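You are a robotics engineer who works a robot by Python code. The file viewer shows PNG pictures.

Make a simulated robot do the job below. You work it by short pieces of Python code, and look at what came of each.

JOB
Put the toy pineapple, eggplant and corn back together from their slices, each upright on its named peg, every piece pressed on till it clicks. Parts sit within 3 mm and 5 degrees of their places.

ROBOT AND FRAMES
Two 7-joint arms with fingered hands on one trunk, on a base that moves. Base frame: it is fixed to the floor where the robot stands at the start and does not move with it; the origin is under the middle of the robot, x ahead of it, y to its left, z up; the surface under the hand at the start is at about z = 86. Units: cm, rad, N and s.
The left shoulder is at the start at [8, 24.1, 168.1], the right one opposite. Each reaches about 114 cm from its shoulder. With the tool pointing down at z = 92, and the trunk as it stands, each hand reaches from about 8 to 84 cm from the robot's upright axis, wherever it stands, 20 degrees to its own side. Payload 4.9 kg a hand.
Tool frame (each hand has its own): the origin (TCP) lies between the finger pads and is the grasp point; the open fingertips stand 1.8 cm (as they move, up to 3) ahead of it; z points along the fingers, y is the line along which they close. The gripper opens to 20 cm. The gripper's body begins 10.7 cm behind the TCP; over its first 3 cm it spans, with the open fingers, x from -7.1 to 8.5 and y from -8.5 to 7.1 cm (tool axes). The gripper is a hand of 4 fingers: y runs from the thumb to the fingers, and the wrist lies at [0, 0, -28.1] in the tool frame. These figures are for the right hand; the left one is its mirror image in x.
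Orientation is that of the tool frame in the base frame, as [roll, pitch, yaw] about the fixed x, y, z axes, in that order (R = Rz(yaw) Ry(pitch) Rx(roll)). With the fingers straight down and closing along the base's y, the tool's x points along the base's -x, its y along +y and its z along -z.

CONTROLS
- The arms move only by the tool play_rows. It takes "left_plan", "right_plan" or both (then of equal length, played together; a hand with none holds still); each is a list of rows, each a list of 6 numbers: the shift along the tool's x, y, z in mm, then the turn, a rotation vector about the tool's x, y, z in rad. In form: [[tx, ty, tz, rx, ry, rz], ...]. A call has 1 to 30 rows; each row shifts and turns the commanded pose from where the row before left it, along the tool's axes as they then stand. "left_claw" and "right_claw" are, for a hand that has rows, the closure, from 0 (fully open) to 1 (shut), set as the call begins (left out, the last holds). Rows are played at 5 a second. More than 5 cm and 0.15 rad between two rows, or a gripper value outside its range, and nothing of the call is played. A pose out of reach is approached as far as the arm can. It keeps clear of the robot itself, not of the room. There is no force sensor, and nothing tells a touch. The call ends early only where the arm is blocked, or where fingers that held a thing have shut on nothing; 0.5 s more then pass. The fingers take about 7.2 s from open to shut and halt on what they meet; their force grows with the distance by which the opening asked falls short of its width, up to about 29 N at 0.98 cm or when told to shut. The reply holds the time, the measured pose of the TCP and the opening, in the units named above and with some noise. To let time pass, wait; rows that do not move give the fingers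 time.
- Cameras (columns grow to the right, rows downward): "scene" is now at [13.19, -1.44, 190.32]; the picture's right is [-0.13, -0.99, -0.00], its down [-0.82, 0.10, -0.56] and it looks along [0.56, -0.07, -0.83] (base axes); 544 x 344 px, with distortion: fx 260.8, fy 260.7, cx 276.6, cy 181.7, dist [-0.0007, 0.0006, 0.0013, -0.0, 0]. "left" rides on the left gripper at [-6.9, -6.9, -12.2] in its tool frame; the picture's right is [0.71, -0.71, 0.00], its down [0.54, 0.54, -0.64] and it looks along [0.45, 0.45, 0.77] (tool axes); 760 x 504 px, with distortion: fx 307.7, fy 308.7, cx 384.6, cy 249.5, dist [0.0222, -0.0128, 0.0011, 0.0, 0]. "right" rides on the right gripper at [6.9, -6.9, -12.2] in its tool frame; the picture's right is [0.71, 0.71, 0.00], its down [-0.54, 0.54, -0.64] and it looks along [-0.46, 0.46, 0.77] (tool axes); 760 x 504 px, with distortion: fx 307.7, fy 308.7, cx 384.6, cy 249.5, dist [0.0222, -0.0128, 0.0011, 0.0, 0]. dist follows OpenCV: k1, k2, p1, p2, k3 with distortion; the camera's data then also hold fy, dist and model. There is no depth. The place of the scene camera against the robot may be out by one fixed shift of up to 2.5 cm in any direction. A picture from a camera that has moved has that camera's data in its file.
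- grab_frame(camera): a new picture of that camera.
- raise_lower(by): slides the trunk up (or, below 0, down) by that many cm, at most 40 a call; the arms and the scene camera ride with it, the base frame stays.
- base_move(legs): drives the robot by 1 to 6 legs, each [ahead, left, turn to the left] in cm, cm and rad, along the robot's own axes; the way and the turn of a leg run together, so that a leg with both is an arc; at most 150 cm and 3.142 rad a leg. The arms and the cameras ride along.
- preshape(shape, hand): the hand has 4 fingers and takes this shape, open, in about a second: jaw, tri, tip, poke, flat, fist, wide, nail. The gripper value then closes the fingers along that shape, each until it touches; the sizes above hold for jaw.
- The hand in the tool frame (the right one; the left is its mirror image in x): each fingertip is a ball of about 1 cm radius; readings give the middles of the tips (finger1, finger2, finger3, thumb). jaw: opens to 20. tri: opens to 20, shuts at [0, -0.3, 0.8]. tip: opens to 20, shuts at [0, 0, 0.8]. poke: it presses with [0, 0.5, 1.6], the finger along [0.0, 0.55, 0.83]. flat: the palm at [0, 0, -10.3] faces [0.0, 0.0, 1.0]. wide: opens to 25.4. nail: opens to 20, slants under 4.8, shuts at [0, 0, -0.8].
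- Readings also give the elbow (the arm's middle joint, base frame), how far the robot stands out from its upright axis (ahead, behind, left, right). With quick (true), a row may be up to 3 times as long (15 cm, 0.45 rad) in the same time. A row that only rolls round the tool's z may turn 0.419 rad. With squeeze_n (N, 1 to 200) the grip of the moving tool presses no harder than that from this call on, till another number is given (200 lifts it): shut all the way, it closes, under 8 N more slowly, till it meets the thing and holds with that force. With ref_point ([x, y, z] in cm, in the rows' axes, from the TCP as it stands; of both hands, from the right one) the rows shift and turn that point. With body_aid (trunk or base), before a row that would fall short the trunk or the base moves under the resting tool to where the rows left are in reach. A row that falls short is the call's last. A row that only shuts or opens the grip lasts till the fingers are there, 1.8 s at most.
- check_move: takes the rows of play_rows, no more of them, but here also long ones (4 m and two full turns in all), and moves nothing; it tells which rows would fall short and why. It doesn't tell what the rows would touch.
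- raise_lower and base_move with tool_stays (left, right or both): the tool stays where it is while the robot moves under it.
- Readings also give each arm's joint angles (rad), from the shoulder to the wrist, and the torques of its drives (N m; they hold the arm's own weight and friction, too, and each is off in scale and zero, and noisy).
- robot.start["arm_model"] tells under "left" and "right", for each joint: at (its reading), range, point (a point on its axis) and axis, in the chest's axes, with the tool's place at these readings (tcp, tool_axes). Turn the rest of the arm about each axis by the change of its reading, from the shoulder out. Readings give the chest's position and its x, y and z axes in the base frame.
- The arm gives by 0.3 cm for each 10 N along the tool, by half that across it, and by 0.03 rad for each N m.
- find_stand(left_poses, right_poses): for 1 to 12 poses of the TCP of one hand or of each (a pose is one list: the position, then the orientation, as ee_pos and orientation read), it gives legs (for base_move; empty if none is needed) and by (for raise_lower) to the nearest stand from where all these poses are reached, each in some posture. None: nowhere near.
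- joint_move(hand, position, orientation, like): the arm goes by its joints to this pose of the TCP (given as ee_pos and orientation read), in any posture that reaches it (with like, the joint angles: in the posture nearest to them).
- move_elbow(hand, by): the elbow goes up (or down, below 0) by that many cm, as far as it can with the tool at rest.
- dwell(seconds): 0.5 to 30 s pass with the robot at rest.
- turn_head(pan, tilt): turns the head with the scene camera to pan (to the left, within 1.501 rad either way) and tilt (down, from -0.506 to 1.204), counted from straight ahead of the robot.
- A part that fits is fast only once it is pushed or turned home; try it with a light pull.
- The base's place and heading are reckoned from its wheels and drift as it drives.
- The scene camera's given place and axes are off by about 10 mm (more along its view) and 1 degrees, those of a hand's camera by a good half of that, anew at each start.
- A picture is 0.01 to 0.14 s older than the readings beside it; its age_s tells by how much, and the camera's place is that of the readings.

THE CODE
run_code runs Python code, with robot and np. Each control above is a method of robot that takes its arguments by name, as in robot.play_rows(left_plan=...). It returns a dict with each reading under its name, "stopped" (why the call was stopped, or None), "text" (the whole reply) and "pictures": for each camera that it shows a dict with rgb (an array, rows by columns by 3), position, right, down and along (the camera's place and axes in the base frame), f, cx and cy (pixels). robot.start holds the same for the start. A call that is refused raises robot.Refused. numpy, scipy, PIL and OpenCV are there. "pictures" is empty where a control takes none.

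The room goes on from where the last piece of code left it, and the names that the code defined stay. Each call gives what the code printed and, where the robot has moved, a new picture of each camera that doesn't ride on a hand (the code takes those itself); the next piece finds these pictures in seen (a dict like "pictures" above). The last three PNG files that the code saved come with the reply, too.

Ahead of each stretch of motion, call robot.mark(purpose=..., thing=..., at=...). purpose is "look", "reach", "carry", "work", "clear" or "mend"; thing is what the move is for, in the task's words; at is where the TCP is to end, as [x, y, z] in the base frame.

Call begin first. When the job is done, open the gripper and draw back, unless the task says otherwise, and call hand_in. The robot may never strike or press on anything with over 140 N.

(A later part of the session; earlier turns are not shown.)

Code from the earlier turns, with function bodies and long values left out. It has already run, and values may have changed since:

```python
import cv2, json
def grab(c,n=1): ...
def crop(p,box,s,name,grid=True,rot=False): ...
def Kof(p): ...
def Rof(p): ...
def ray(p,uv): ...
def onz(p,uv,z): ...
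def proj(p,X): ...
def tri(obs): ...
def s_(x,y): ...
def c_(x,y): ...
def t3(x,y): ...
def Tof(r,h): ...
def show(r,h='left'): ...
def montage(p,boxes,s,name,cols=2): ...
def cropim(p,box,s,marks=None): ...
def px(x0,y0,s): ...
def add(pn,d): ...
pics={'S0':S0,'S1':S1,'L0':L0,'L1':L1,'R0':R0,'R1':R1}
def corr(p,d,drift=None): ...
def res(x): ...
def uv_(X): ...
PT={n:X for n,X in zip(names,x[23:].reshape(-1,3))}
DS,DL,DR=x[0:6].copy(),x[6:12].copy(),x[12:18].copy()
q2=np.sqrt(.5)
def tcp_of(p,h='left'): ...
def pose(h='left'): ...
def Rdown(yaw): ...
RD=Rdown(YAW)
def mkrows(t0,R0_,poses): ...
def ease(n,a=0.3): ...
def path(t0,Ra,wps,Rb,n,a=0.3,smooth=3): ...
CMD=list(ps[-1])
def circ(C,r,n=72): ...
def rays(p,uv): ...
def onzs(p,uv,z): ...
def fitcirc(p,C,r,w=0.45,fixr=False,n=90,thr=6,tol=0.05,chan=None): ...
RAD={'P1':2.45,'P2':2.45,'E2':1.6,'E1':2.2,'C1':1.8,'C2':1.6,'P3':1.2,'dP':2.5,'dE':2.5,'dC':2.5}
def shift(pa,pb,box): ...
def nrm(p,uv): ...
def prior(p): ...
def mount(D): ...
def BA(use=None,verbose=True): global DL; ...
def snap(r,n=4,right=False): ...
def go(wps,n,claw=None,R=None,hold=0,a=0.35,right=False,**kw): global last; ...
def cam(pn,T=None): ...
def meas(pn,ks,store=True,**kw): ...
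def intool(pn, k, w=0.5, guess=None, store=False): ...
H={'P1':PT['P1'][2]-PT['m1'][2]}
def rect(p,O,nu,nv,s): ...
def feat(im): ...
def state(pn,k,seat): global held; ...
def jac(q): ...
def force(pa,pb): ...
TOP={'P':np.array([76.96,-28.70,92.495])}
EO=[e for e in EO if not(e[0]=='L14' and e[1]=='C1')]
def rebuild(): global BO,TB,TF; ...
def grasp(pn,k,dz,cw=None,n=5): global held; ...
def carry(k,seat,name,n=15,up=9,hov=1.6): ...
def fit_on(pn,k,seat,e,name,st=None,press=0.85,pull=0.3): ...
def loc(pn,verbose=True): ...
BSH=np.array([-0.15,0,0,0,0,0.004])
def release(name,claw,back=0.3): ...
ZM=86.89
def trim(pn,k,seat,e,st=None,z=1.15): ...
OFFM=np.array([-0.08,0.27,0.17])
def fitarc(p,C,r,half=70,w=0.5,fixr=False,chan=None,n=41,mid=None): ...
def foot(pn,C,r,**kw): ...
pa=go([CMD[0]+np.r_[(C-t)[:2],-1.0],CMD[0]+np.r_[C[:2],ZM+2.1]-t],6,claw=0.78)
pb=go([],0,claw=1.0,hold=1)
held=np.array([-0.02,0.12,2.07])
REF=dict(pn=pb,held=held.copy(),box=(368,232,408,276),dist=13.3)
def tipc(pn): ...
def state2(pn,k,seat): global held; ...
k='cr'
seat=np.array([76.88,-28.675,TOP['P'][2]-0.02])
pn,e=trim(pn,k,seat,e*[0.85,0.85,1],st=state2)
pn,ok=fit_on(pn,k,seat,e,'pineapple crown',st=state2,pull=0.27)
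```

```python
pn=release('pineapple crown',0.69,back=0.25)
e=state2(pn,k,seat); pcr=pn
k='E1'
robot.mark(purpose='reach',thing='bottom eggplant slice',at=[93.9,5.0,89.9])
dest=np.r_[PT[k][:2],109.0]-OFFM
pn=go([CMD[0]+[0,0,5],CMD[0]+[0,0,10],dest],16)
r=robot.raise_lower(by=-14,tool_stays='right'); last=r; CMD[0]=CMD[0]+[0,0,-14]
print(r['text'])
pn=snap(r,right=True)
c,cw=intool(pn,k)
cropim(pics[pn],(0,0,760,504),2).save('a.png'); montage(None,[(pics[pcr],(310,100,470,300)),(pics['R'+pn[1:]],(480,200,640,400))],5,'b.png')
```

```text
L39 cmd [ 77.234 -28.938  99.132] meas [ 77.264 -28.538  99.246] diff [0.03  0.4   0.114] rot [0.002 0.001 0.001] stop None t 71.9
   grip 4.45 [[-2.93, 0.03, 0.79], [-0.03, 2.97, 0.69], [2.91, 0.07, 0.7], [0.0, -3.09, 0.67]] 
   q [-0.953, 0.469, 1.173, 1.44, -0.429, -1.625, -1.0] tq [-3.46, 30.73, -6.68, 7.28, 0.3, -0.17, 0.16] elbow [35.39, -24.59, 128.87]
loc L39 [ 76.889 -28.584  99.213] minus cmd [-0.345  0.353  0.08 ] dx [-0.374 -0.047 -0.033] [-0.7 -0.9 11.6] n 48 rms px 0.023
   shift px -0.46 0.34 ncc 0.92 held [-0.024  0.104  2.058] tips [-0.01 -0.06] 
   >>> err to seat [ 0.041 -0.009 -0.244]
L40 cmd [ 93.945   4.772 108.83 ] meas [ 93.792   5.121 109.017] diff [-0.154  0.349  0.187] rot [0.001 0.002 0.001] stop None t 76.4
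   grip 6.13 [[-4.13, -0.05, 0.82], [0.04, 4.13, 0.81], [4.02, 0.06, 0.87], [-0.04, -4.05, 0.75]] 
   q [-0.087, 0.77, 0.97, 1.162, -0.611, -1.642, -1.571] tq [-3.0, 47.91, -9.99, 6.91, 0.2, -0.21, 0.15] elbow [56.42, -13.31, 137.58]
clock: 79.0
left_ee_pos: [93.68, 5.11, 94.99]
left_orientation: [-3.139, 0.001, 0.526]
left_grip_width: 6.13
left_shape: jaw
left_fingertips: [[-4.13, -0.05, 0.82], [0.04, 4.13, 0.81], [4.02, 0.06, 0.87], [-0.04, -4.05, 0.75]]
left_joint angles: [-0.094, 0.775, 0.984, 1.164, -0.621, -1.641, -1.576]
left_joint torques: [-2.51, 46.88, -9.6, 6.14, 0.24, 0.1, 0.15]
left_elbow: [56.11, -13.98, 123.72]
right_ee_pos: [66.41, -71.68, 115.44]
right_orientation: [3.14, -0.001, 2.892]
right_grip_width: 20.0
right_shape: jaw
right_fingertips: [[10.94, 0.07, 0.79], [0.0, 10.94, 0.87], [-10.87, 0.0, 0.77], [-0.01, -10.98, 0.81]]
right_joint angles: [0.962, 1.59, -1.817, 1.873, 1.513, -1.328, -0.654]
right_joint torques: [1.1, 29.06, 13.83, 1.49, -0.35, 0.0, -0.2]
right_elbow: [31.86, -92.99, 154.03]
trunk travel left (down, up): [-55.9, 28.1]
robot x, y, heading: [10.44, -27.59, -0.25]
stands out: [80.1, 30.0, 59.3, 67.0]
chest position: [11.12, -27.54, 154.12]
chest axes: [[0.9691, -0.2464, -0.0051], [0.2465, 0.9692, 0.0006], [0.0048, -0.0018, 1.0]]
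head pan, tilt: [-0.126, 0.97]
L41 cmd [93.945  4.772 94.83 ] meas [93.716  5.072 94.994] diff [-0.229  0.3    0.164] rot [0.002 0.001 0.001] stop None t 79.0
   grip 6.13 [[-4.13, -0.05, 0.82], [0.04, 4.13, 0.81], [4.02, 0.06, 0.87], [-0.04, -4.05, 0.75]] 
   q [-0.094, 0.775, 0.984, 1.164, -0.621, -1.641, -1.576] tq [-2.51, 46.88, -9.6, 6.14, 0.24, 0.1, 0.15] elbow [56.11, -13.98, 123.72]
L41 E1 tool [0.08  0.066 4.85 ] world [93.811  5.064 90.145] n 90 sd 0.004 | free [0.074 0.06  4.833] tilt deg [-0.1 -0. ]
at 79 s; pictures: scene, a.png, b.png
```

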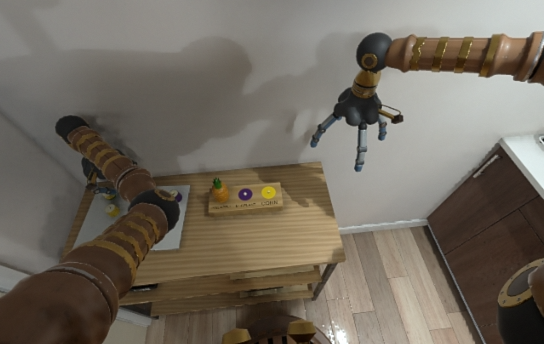

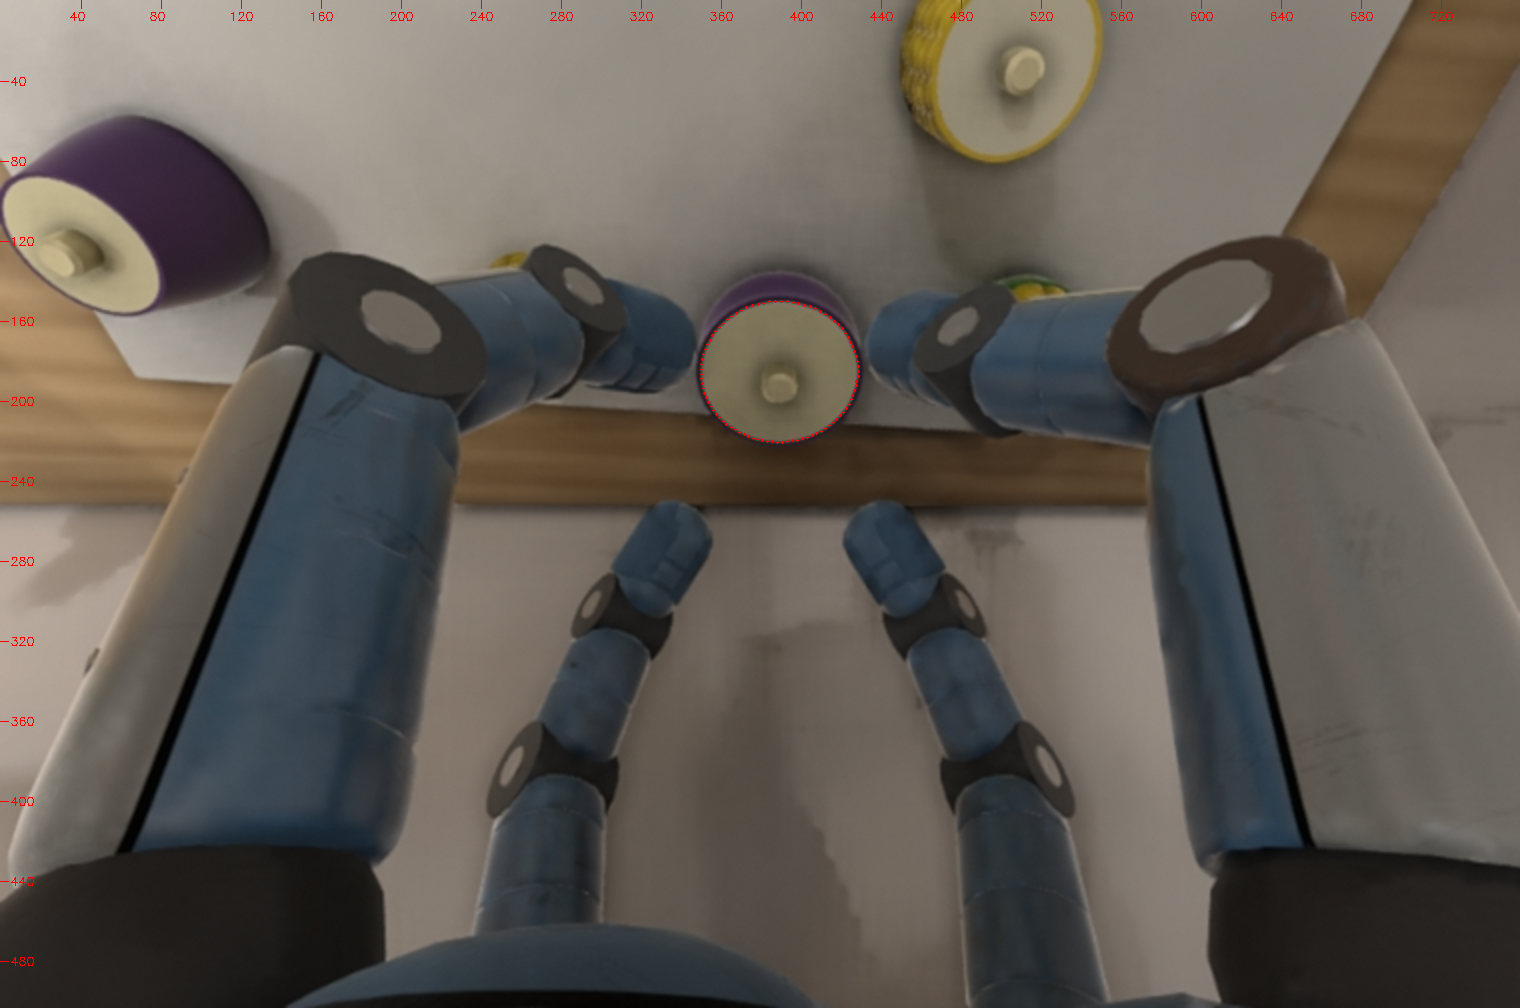

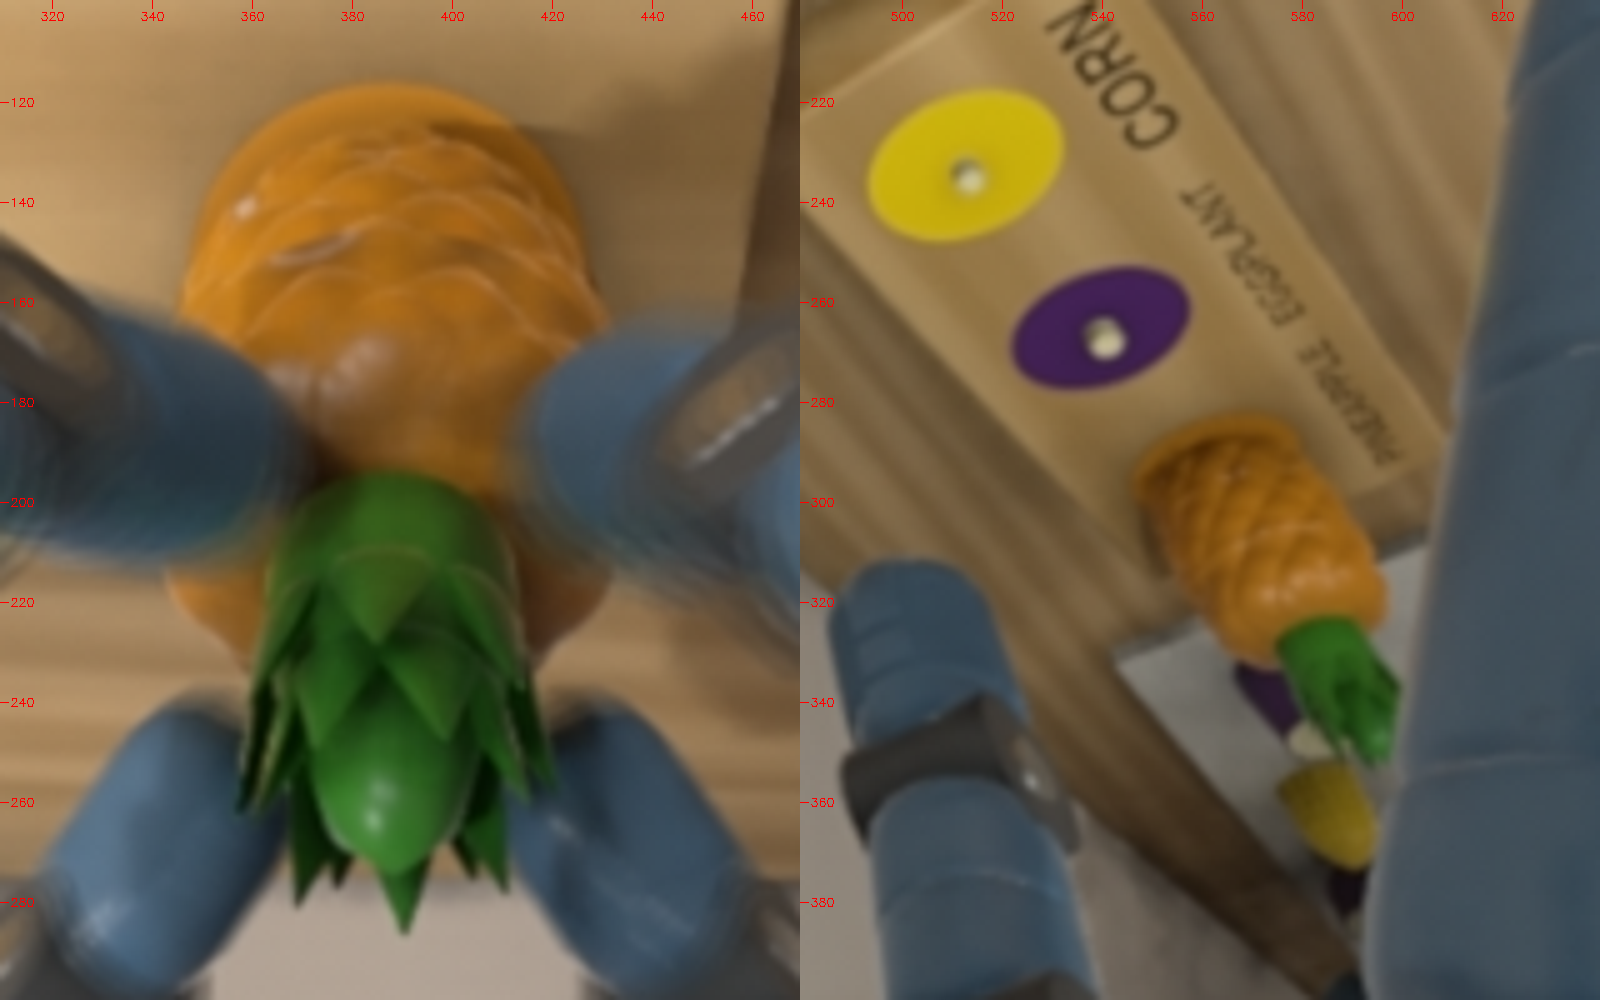

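```python
meas(pn,['E1','E2','C2'])
pn=grasp(pn,'E1',-0.05,cw=cw)
EO=[e for e in EO if not(e[0]=='L23')]
BA(verbose=False); rebuild(); print(DL,{k_:(PT[k_],round(RAD[k_],3)) for k_ in ['E1','E2','C1','C2','dP','dE','dC']})
held,_=intool(pn,'E1',guess=held); print(tipc(pn))
```

```text
L41 E1 [93.851  5.054 90.07 ] d [-0.014  0.012  0.   ] 2.357 90 0.004
L41 E2 [ 85.402 -11.443  90.285] d [-0.024 -0.055  0.   ] 1.736 90 0.005
L41 C2 [87.849 11.989 90.1  ] d [-0.019  0.033  0.   ] 1.681 68 0.006
L42 cmd [94.04   4.765 89.856] meas [93.927  5.068 90.067] diff [-0.113  0.304  0.211] rot [0.    0.002 0.001] stop None t 80.4
   grip 6.13 [[-4.13, -0.05, 0.82], [0.04, 4.13, 0.81], [4.02, 0.06, 0.87], [-0.04, -4.05, 0.75]] 
   q [-0.054, 0.757, 0.976, 1.044, -0.604, -1.536, -1.539] tq [-3.47, 47.43, -8.27, 6.73, 0.28, 0.12, 0.11] elbow [56.14, -12.51, 123.08]
L42 E1 tool [-0.015 -0.006 -0.051] world [93.911  5.066 90.118] n 90 sd 0.005 | free [-0.018 -0.01  -0.057] tilt deg [-0.   0.1]
L43 cmd [94.04   4.765 89.856] meas [93.932  5.058 90.071] diff [-0.108  0.293  0.215] rot [0.001 0.001 0.001] stop None t 81.8
   grip 4.63 [[-3.17, -0.09, 0.8], [-0.19, 3.09, 0.7], [3.01, 0.03, 0.75], [0.01, -3.11, 0.67]] 
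   q [-0.054, 0.757, 0.976, 1.045, -0.602, -1.536, -1.541] tq [-3.0, 47.64, -8.31, 6.61, 0.25, -0.09, 0.1] elbow [56.14, -12.51, 123.08]
L43 E1 tool [-0.033  0.072 -0.264] world [93.94   4.979 90.335] n 90 sd 0.005 | free [-0.026  0.081 -0.248] tilt deg [0.3 0.1]
[-0.11   0.263  0.887 -0.002 -0.009  0.001] {'E1': (array([93.857,  5.049, 90.094]), np.float64(2.348)), 'E2': (array([ 85.427, -11.382,  90.3  ]), np.float64(1.727)), 'C1': (array([95.724, 12.42 , 90.073]), np.float64(1.803)), 'C2': (array([87.882, 11.965, 90.101]), np.float64(1.667)), 'dP': (array([ 76.871, -28.68 ,  90.233]), np.float64(2.791)), 'dE': (array([ 74.504, -37.339,  90.233]), np.float64(2.788)), 'dC': (array([ 72.14 , -45.994,  90.232]), np.float64(2.793))}
L43 E1 tool [-0.034  0.071 -0.261] world [93.939  4.979 90.331] n 90 sd 0.006 | free [-0.026  0.082 -0.242] tilt deg [0.3 0.1]
[-0.08 -0.01]
at 82 s; pictures: scene, a.png
```

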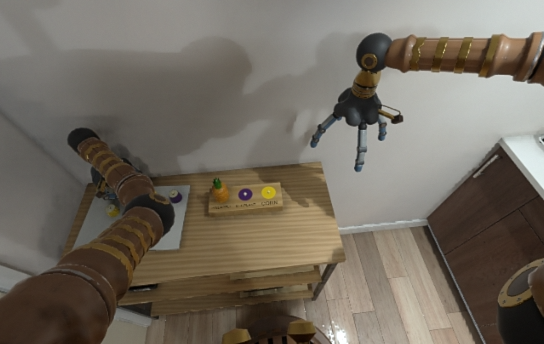

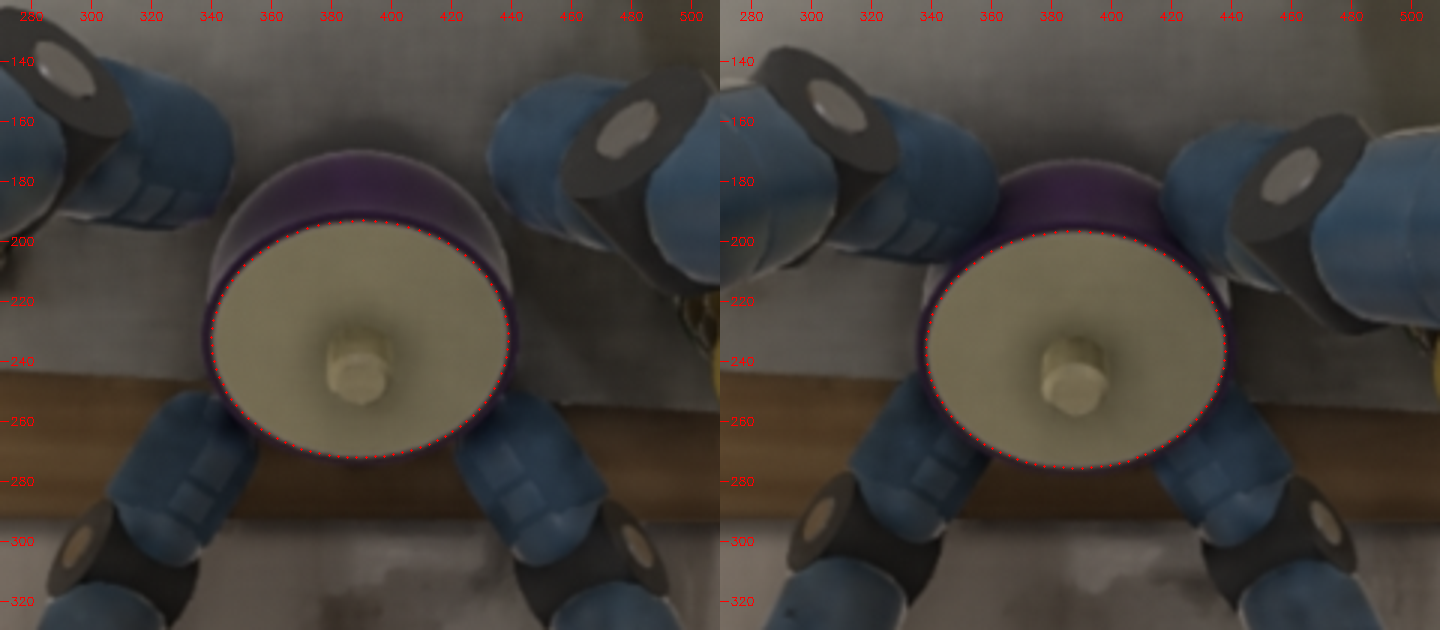

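```python
PT['E3']=np.array([74.41,7.73,ZM]); PT['C3']=np.array([90.9,-2.55,ZM])
OBS={'pine':((77.25,-28.65),2.95,97.4),'crown':((77.25,-28.65),1.5,102.0),'E2':(PT['E2'][:2],2.4,91.1),'E3':(PT['E3'][:2],1.85,91.5),'C1':(PT['C1'][:2],2,90.9),'C2':(PT['C2'][:2],1.95,90.3),'C3':(PT['C3'][:2],1.8,90.8)}
def handpts(w):
    rt=w/2+0.95; prof=np.array([[rt,0.8],[rt+1.7,-1.6],[4.9+0.58*rt+0.1,-5.0],[5.5,-12]]); P_=[]
    for a in [(1,0),(0,1),(-1,0),(0,-1)]:
        for i in range(3):
            for s in np.linspace(0,1,5): q=prof[i]*(1-s)+prof[i+1]*s; P_.append([a[0]*q[0],a[1]*q[0],q[1],1.1 if i==0 and s<1 else 1.45])
    P_.append([-7,-7,-12.2,2.2]); return np.array(P_)
def clearance(ps,w,piece=None,skip=()):
    P_=handpts(w); ts=np.array([CMD[0]]+[p[0] for p in ps])+[-0.15,0.3,0.15]; ts=np.concatenate([np.linspace(a,b,5) for a,b in zip(ts[:-1],ts[1:])]); out={}
    for k_,(c,r_,z) in OBS.items():
        if k_ in skip: continue
        X=ts[:,None]+P_[:,:3]@RD.T; d=np.hypot(np.maximum(np.linalg.norm(X[...,:2]-c,axis=2)-r_,0),np.maximum(X[...,2]-z,0))-P_[:,3]; m=d.min()
        if piece: m=min(m,np.hypot(np.maximum(np.linalg.norm(ts[:,:2]-c,axis=1)-r_-piece[0],0),np.maximum(ts[:,2]-piece[1]-z,0)).min())
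        out[k_]=round(float(m),1)
    return out
def travel(wps,piece=None,skip=(),w=None,minc=0.6,**kw):
    n=8
    while True:
        ps=path(CMD[0],CMD[1],[np.array(x,float) for x in wps],CMD[1],n,0.35); rows=mkrows(CMD[0],CMD[1],ps)
        if np.linalg.norm(np.array(rows)[:,:3],axis=1).max()<47: break
        n+=1
    cl=clearance(ps,w or last['left_grip_width'],piece,skip); tx=robot.check_move(left_plan=rows)['text'].split('left fingertips')[0]; print(n,cl,tx)
    assert min(cl.values())>=minc and 'every row' in tx
    return go(wps,n,**kw)
k='E1'; H[k]=PT[k][2]-ZM; seat=PT['dE']+[0.02,0,H[k]]
OFFB=np.array([-0.36,0.3,0.14]); BSH[:]=[-0.27,0,0,0,0,0.011]
dest=seat+[0,0,1.6]-RD@held-OFFB
robot.mark(purpose='carry',thing='bottom eggplant slice to the eggplant peg',at=[74.8,-37.3,93.2])
pn=travel([CMD[0]+[0,0,10],np.r_[dest[:2]+[6,16],107],np.r_[dest[:2],107.2],dest],piece=(2.5,3.0),right=True)
e=state(pn,k,seat); meas(pn,['dE'],store=False,fixr=True)
cropim(pics[pn],(0,0,760,504),2).save('a.png'); cropim(pics['R'+pn[1:]],(460,190,660,390),5).save('b.png')
```

```text
22 {'pine': 1.9, 'crown': 1.8, 'E2': 8.9, 'E3': 11.2, 'C1': 1.9, 'C2': 1.3, 'C3': 2.1} every row is in reach

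L44 cmd [ 74.878 -37.561  94.636] meas [ 74.715 -37.259  94.83 ] diff [-0.163  0.301  0.194] rot [0.003 0.002 0.001] stop None t 86.8
   grip 4.61 [[-3.21, -0.03, 0.79], [-0.05, 3.04, 0.62], [3.15, 0.06, 0.82], [0.01, -3.11, 0.67]] 
   q [-1.183, 0.874, 1.56, 1.574, -0.874, -1.578, -1.18] tq [-3.0, 36.99, -15.2, 4.88, 0.26, -0.02, 0.12] elbow [32.77, -39.26, 125.18]
loc L44 [ 74.459 -37.261  94.859] minus cmd [-0.419  0.299  0.223] dx [-0.256 -0.002  0.03 ] [-1.4 -1.1 11.3] n 48 rms px 0.019
L44 E1 tool [ 0.04   0.047 -0.257] world [ 74.517 -37.282  95.116] n 90 sd 0.004 | free [ 0.041  0.047 -0.256] tilt deg [-0.1  0.2]
   >>> err to seat [-0.007  0.058  1.679]
L44 dE [ 74.496 -37.341  90.233] d [-0.008 -0.002  0.   ] 2.788 35 0.032
at 87 s; pictures: scene, a.png, b.png
```

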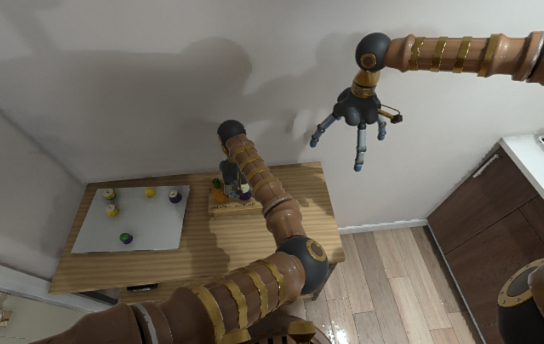

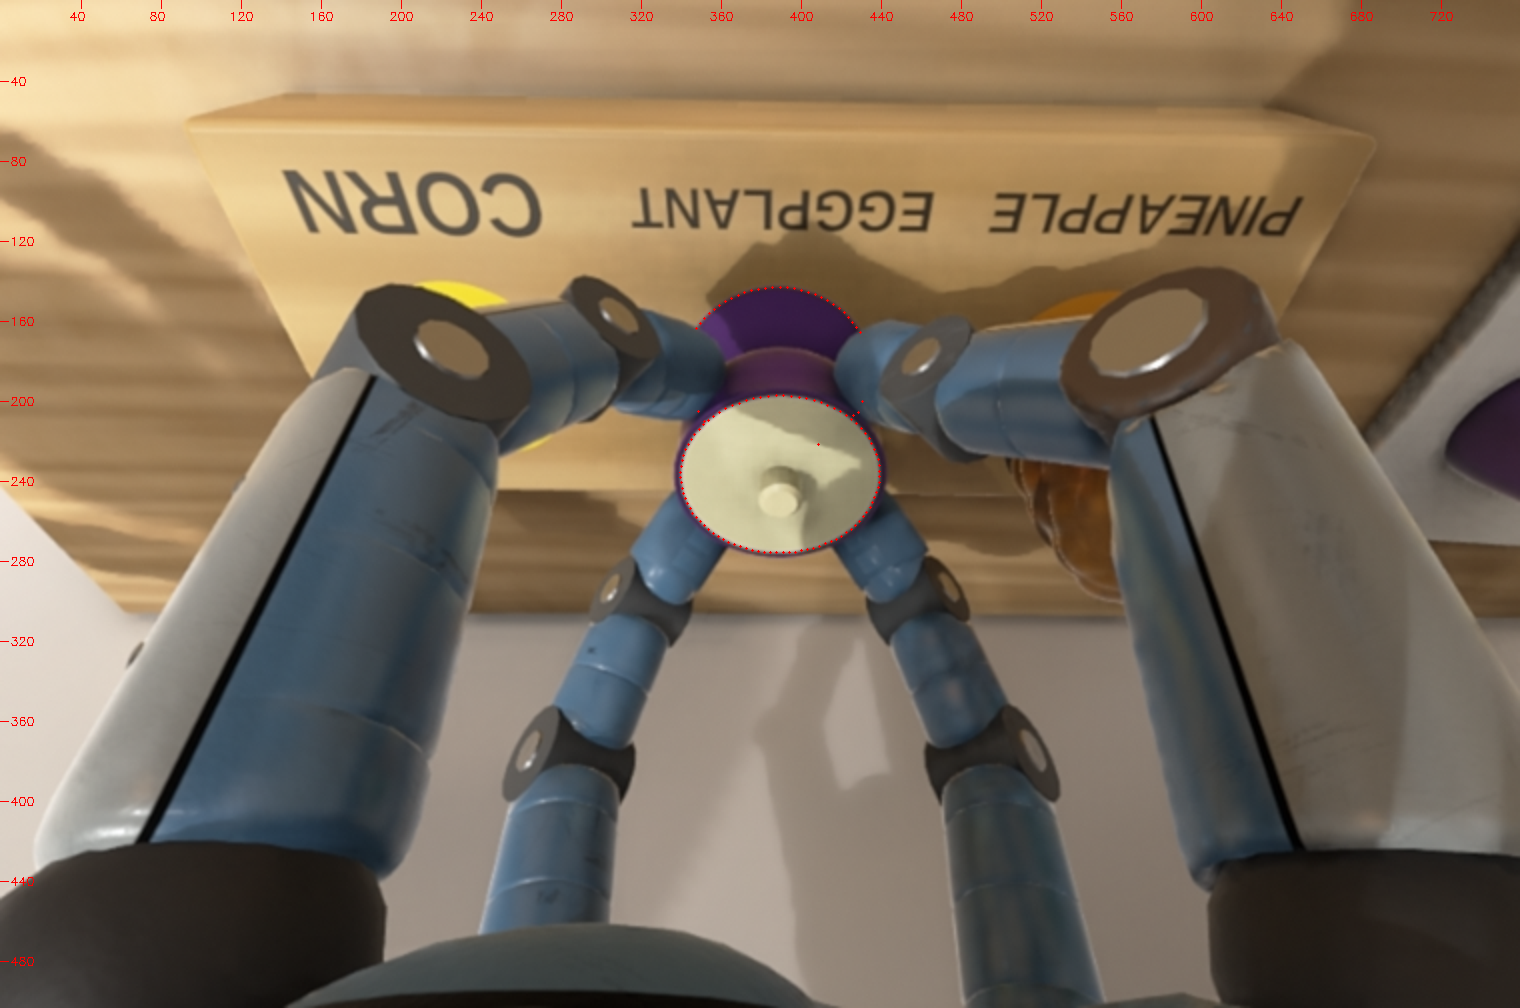

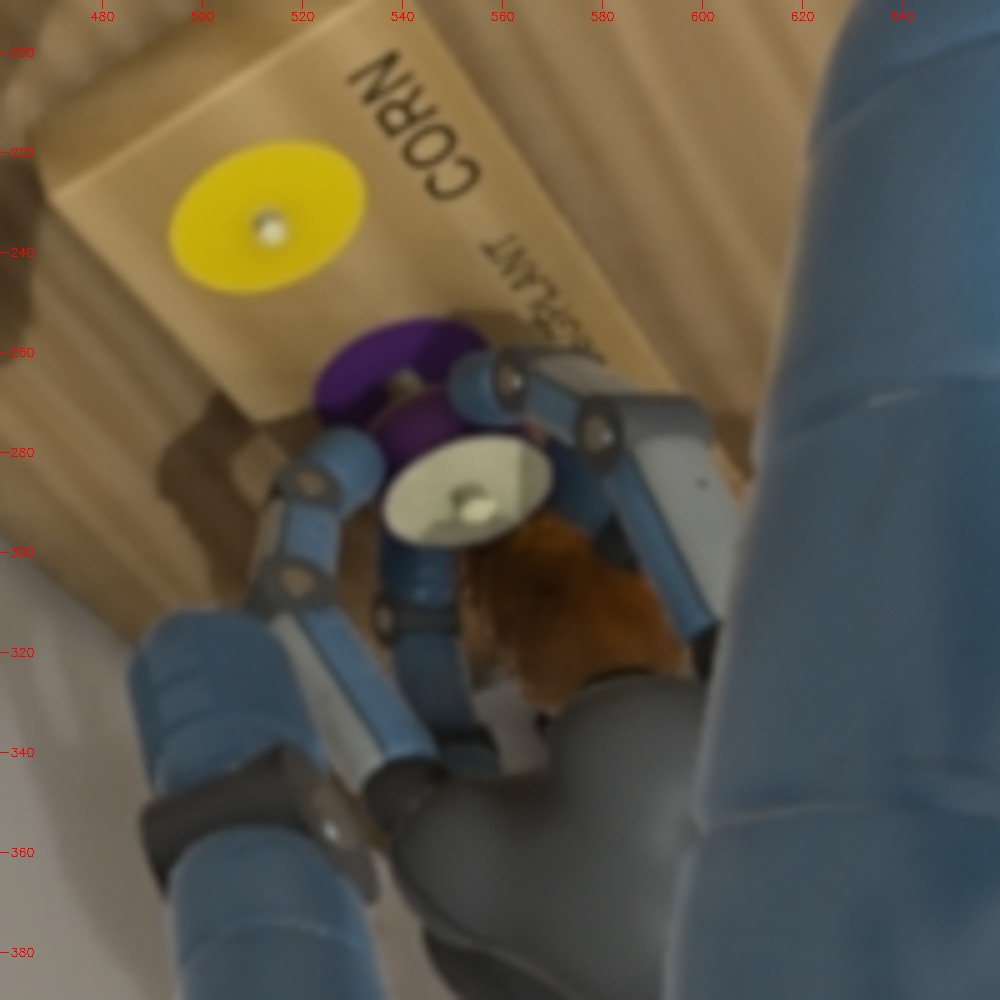

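```python
pn,ok=fit_on(pn,k,seat,e,'bottom eggplant slice',pull=0.27); print(ok)
montage(None,[(pics[pn],(310,120,470,300)),(pics.get('R'+pn[1:]) or grab('right',4),(470,200,630,380))],5,'a.png')
```

```text
L45 cmd [ 74.883 -37.607  92.857] meas [ 74.734 -37.403  93.134] diff [-0.15   0.203  0.277] rot [0.002 0.003 0.001] stop None t 87.8
   grip 4.61 [[-3.14, -0.02, 0.76], [-0.05, 3.04, 0.62], [3.15, 0.06, 0.82], [0.01, -3.11, 0.67]] 
   q [-1.18, 0.859, 1.567, 1.543, -0.859, -1.553, -1.162] tq [-3.17, 35.77, -13.86, 4.14, 0.33, 0.12, 0.13] elbow [32.87, -39.18, 124.92]
loc L45 [ 74.442 -37.38   93.201] minus cmd [-0.442  0.226  0.345] dx [-0.292  0.023  0.068] [ 0.2 -2.2 11.5] n 48 rms px 0.029
L45 E1 tool [ 0.051  0.042 -0.26 ] world [ 74.507 -37.391  93.461] n 90 sd 0.004 | free [ 0.049  0.038 -0.265] tilt deg [-0.2  0.2]
   >>> err to seat [-0.017 -0.052  0.024]
   force on hand (chest axes) [-0.5 -0.   3.7]
L46 cmd [ 74.883 -37.607  92.107] meas [ 74.728 -37.463  92.923] diff [-0.155  0.144  0.817] rot [ 0.005 -0.004  0.002] stop None t 88.9
   grip 4.65 [[-3.04, -0.06, 0.67], [-0.05, 3.04, 0.62], [3.15, 0.06, 0.82], [0.01, -3.11, 0.67]] 
   q [-1.178, 0.855, 1.564, 1.536, -0.857, -1.548, -1.157] tq [-5.91, 30.62, -7.06, -0.1, 0.97, -0.85, 0.21] elbow [33.18, -38.77, 124.97]
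loc L46 [ 74.478 -37.349  93.043] minus cmd [-0.405  0.257  0.936] dx [-0.25   0.113  0.12 ] [-1.   2.2 11.6] n 48 rms px 0.027
L46 E1 tool [ 0.074  0.033 -0.306] world [ 74.558 -37.342  93.349] n 90 sd 0.005 | free [ 0.07   0.028 -0.316] tilt deg [-0.4  0.2]
   >>> err to seat [ 0.034 -0.002 -0.088]
   force on hand (chest axes) [ 2.3  2.3 19.4]
deflection 0.7130334614381155
L47 cmd [ 74.883 -37.607  93.14 ] meas [ 74.774 -37.377  93.166] diff [-0.109  0.23   0.026] rot [0.004 0.003 0.001] stop None t 89.7
   grip 4.65 [[-3.11, 0.01, 0.86], [-0.05, 3.04, 0.62], [3.15, 0.06, 0.82], [0.01, -3.11, 0.67]] 
   q [-1.18, 0.866, 1.576, 1.545, -0.867, -1.548, -1.168] tq [-4.89, 40.3, -16.65, 5.01, 0.55, -0.73, 0.03] elbow [33.1, -38.73, 125.06]
loc L47 [ 74.483 -37.318  93.109] minus cmd [-0.4    0.288 -0.031] dx [-0.291  0.059 -0.057] [-0.8 -2.1 13.5] n 48 rms px 0.03
L47 E1 tool [ 0.042  0.047 -0.265] world [ 74.544 -37.338  93.374] n 90 sd 0.004 | free [ 0.042  0.045 -0.268] tilt deg [-0.2  0.3]
   >>> err to seat [ 0.02   0.002 -0.063]
   force on hand (chest axes) [ 2.   2.3 -5.1]
rise 0.025100839083080473 deflection -0.25423394340032246
True
at 90 s; pictures: scene, a.png
```

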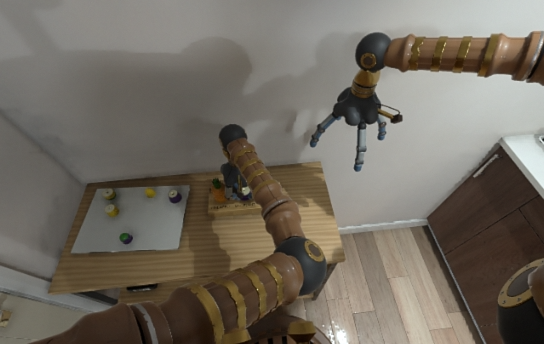

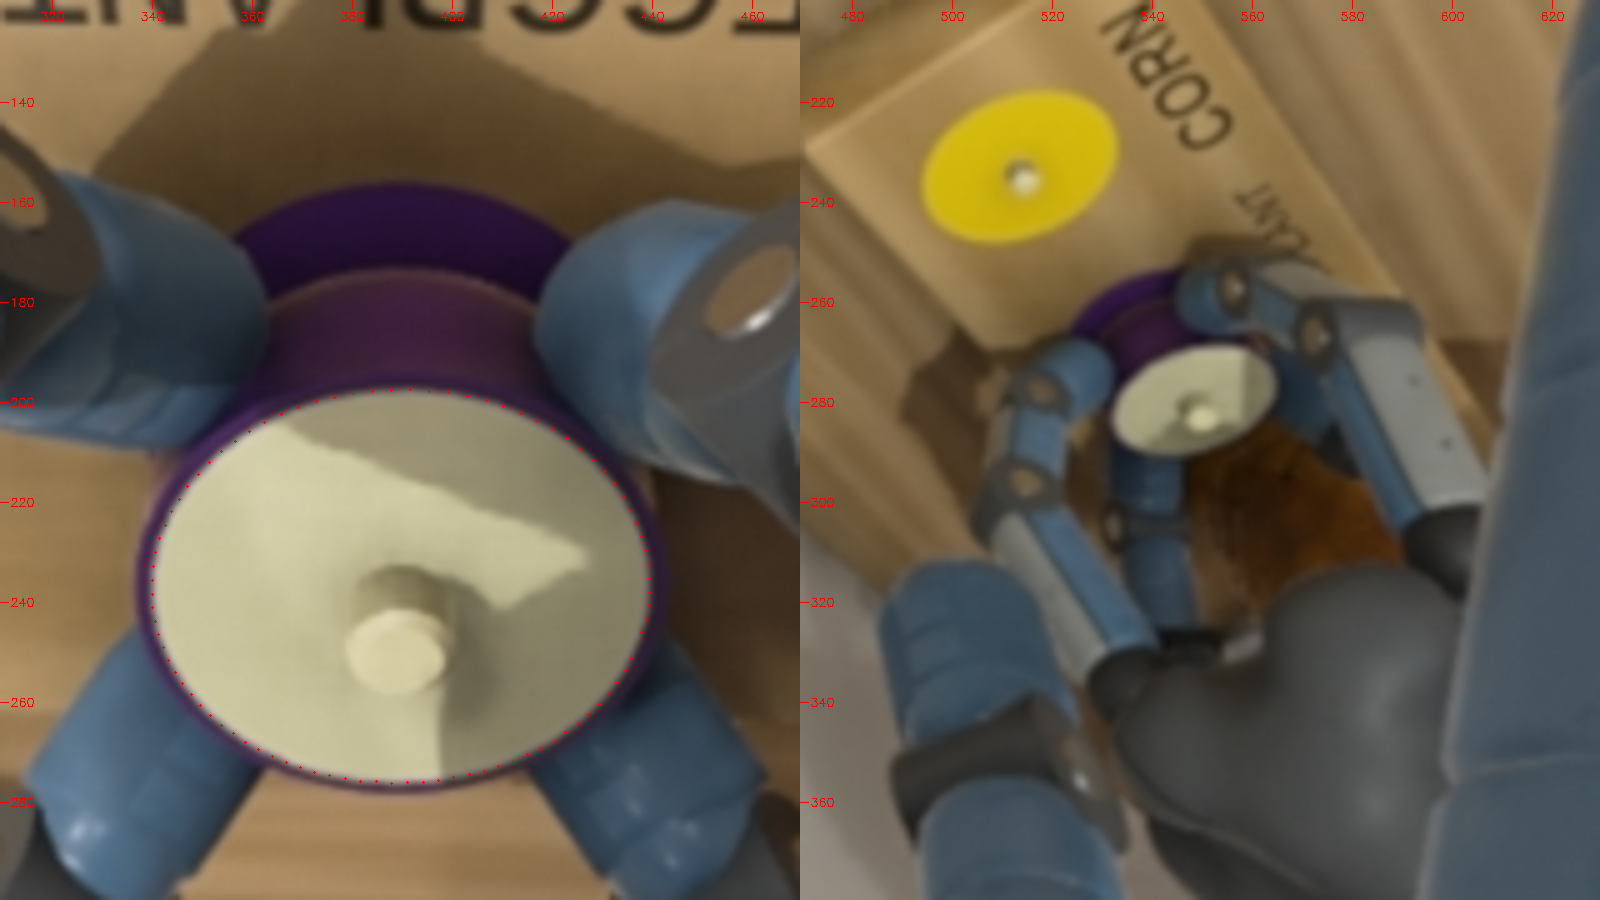

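```python
pn=release('bottom eggplant slice',0.69,back=0.25)
e=state(pn,k,seat); TOP['E']=seat+e; OBS['egg']=((74.8,-37.35),2.5,TOP['E'][2])
k='E2'
robot.mark(purpose='reach',thing='middle eggplant slice',at=[85.4,-11.4,89.1])
OFFM=np.array([-0.14,0.3,0.18]); dest=np.r_[PT[k][:2],94.8]-OFFM
pn=travel([np.r_[CMD[0][:2],106],np.r_[CMD[0][:2]+[5.5,13],105.5],np.r_[dest[:2],102],dest],skip=('egg',),w=6.2)
c,cw=intool(pn,k); meas(pn,[k])
cropim(pics[pn],(0,0,760,504),2).save('b.png')
assert np.hypot(*c[:2])<0.8
pn=grasp(pn,k,-1.2,cw=cw); print(tipc(pn))
```

```text
L48 cmd [ 74.883 -37.607  92.89 ] meas [ 74.644 -37.356  93.183] diff [-0.24   0.25   0.293] rot [ 0.001  0.001 -0.   ] stop None t 90.8
   grip 6.34 [[-3.98, 0.01, 0.78], [-0.03, 3.95, 0.74], [3.99, 0.09, 0.8], [-0.02, -4.11, 0.66]] 
   q [-1.182, 0.864, 1.578, 1.546, -0.862, -1.546, -1.169] tq [-3.3, 37.44, -14.75, 4.92, 0.23, -0.12, 0.11] elbow [32.91, -38.89, 125.06]
loc L48 [ 74.469 -37.278  93.099] minus cmd [-0.414  0.328  0.21 ] dx [-0.174  0.078 -0.083] [-0.  -0.8 17.7] n 45 rms px 0.065
L48 E1 tool [ 0.04   0.096 -0.265] world [ 74.553 -37.34   93.365] n 90 sd 0.005 | free [ 0.039  0.093 -0.269] tilt deg [-0.2  0.1]
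   >>> err to seat [ 0.029 -0.    -0.072]
15 {'pine': 1.8, 'crown': 1.5, 'E2': 2.2, 'E3': 13.7, 'C1': 18.9, 'C2': 16.8, 'C3': 5.1} every row is in reach

L49 cmd [ 85.567 -11.682  94.62 ] meas [ 85.444 -11.129  94.885] diff [-0.122  0.553  0.265] rot [ 0.002 -0.    -0.   ] stop None t 94.7
   grip 6.29 [[-4.13, -0.08, 0.83], [0.0, 4.07, 0.82], [4.04, 0.1, 0.75], [-0.02, -4.12, 0.87]] 
   q [-0.66, 0.843, 1.471, 1.508, -0.836, -1.6, -1.593] tq [-2.97, 39.6, -14.32, 4.96, 0.24, -0.19, 0.15] elbow [47.97, -29.91, 124.94]
L49 E2 tool [-0.031  0.166  4.52 ] world [ 85.502 -11.28   90.365] n 90 sd 0.004 | free [-0.036  0.161  4.508] tilt deg [-0.2  0. ]
L49 E2 [ 85.537 -11.29   90.3  ] d [0.111 0.092 0.   ] 1.734 90 0.004
L50 cmd [ 85.624 -11.834  88.836] meas [ 85.481 -11.493  88.944] diff [-0.143  0.34   0.109] rot [ 0.     0.001 -0.001] stop None t 96.0
   grip 6.27 [[-4.13, -0.08, 0.83], [0.0, 4.07, 0.82], [4.04, 0.1, 0.75], [-0.02, -4.12, 0.87]] 
   q [-0.641, 0.803, 1.501, 1.395, -0.801, -1.496, -1.553] tq [-2.98, 36.13, -11.94, 5.32, -0.12, 0.0, 0.14] elbow [47.67, -28.26, 123.05]
L50 E2 tool [ 0.077 -0.09  -1.287] world [ 85.504 -11.377  90.231] n 90 sd 0.005 | free [ 0.078 -0.09  -1.286] tilt deg [-0.1  0.2]
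L51 cmd [ 85.624 -11.834  88.836] meas [ 85.41  -11.403  88.962] diff [-0.214  0.43   0.127] rot [0.001 0.001 0.   ] stop None t 97.4
   grip 4.27 [[-2.89, -0.01, 0.71], [0.15, 3.02, 0.81], [2.96, -0.03, 0.71], [0.04, -2.89, 0.72]] 
   q [-0.639, 0.803, 1.501, 1.395, -0.801, -1.496, -1.553] tq [-3.24, 36.75, -12.59, 5.12, 0.07, 0.13, 0.23] elbow [47.67, -28.26, 123.05]
L51 E2 tool [ 0.062  0.126 -1.446] world [ 85.528 -11.483  90.408] n 90 sd 0.004 | free [ 0.059  0.122 -1.452] tilt deg [-0.2  0.2]
[0.035 0.065]
at 97 s; pictures: scene, b.png, a.png
```

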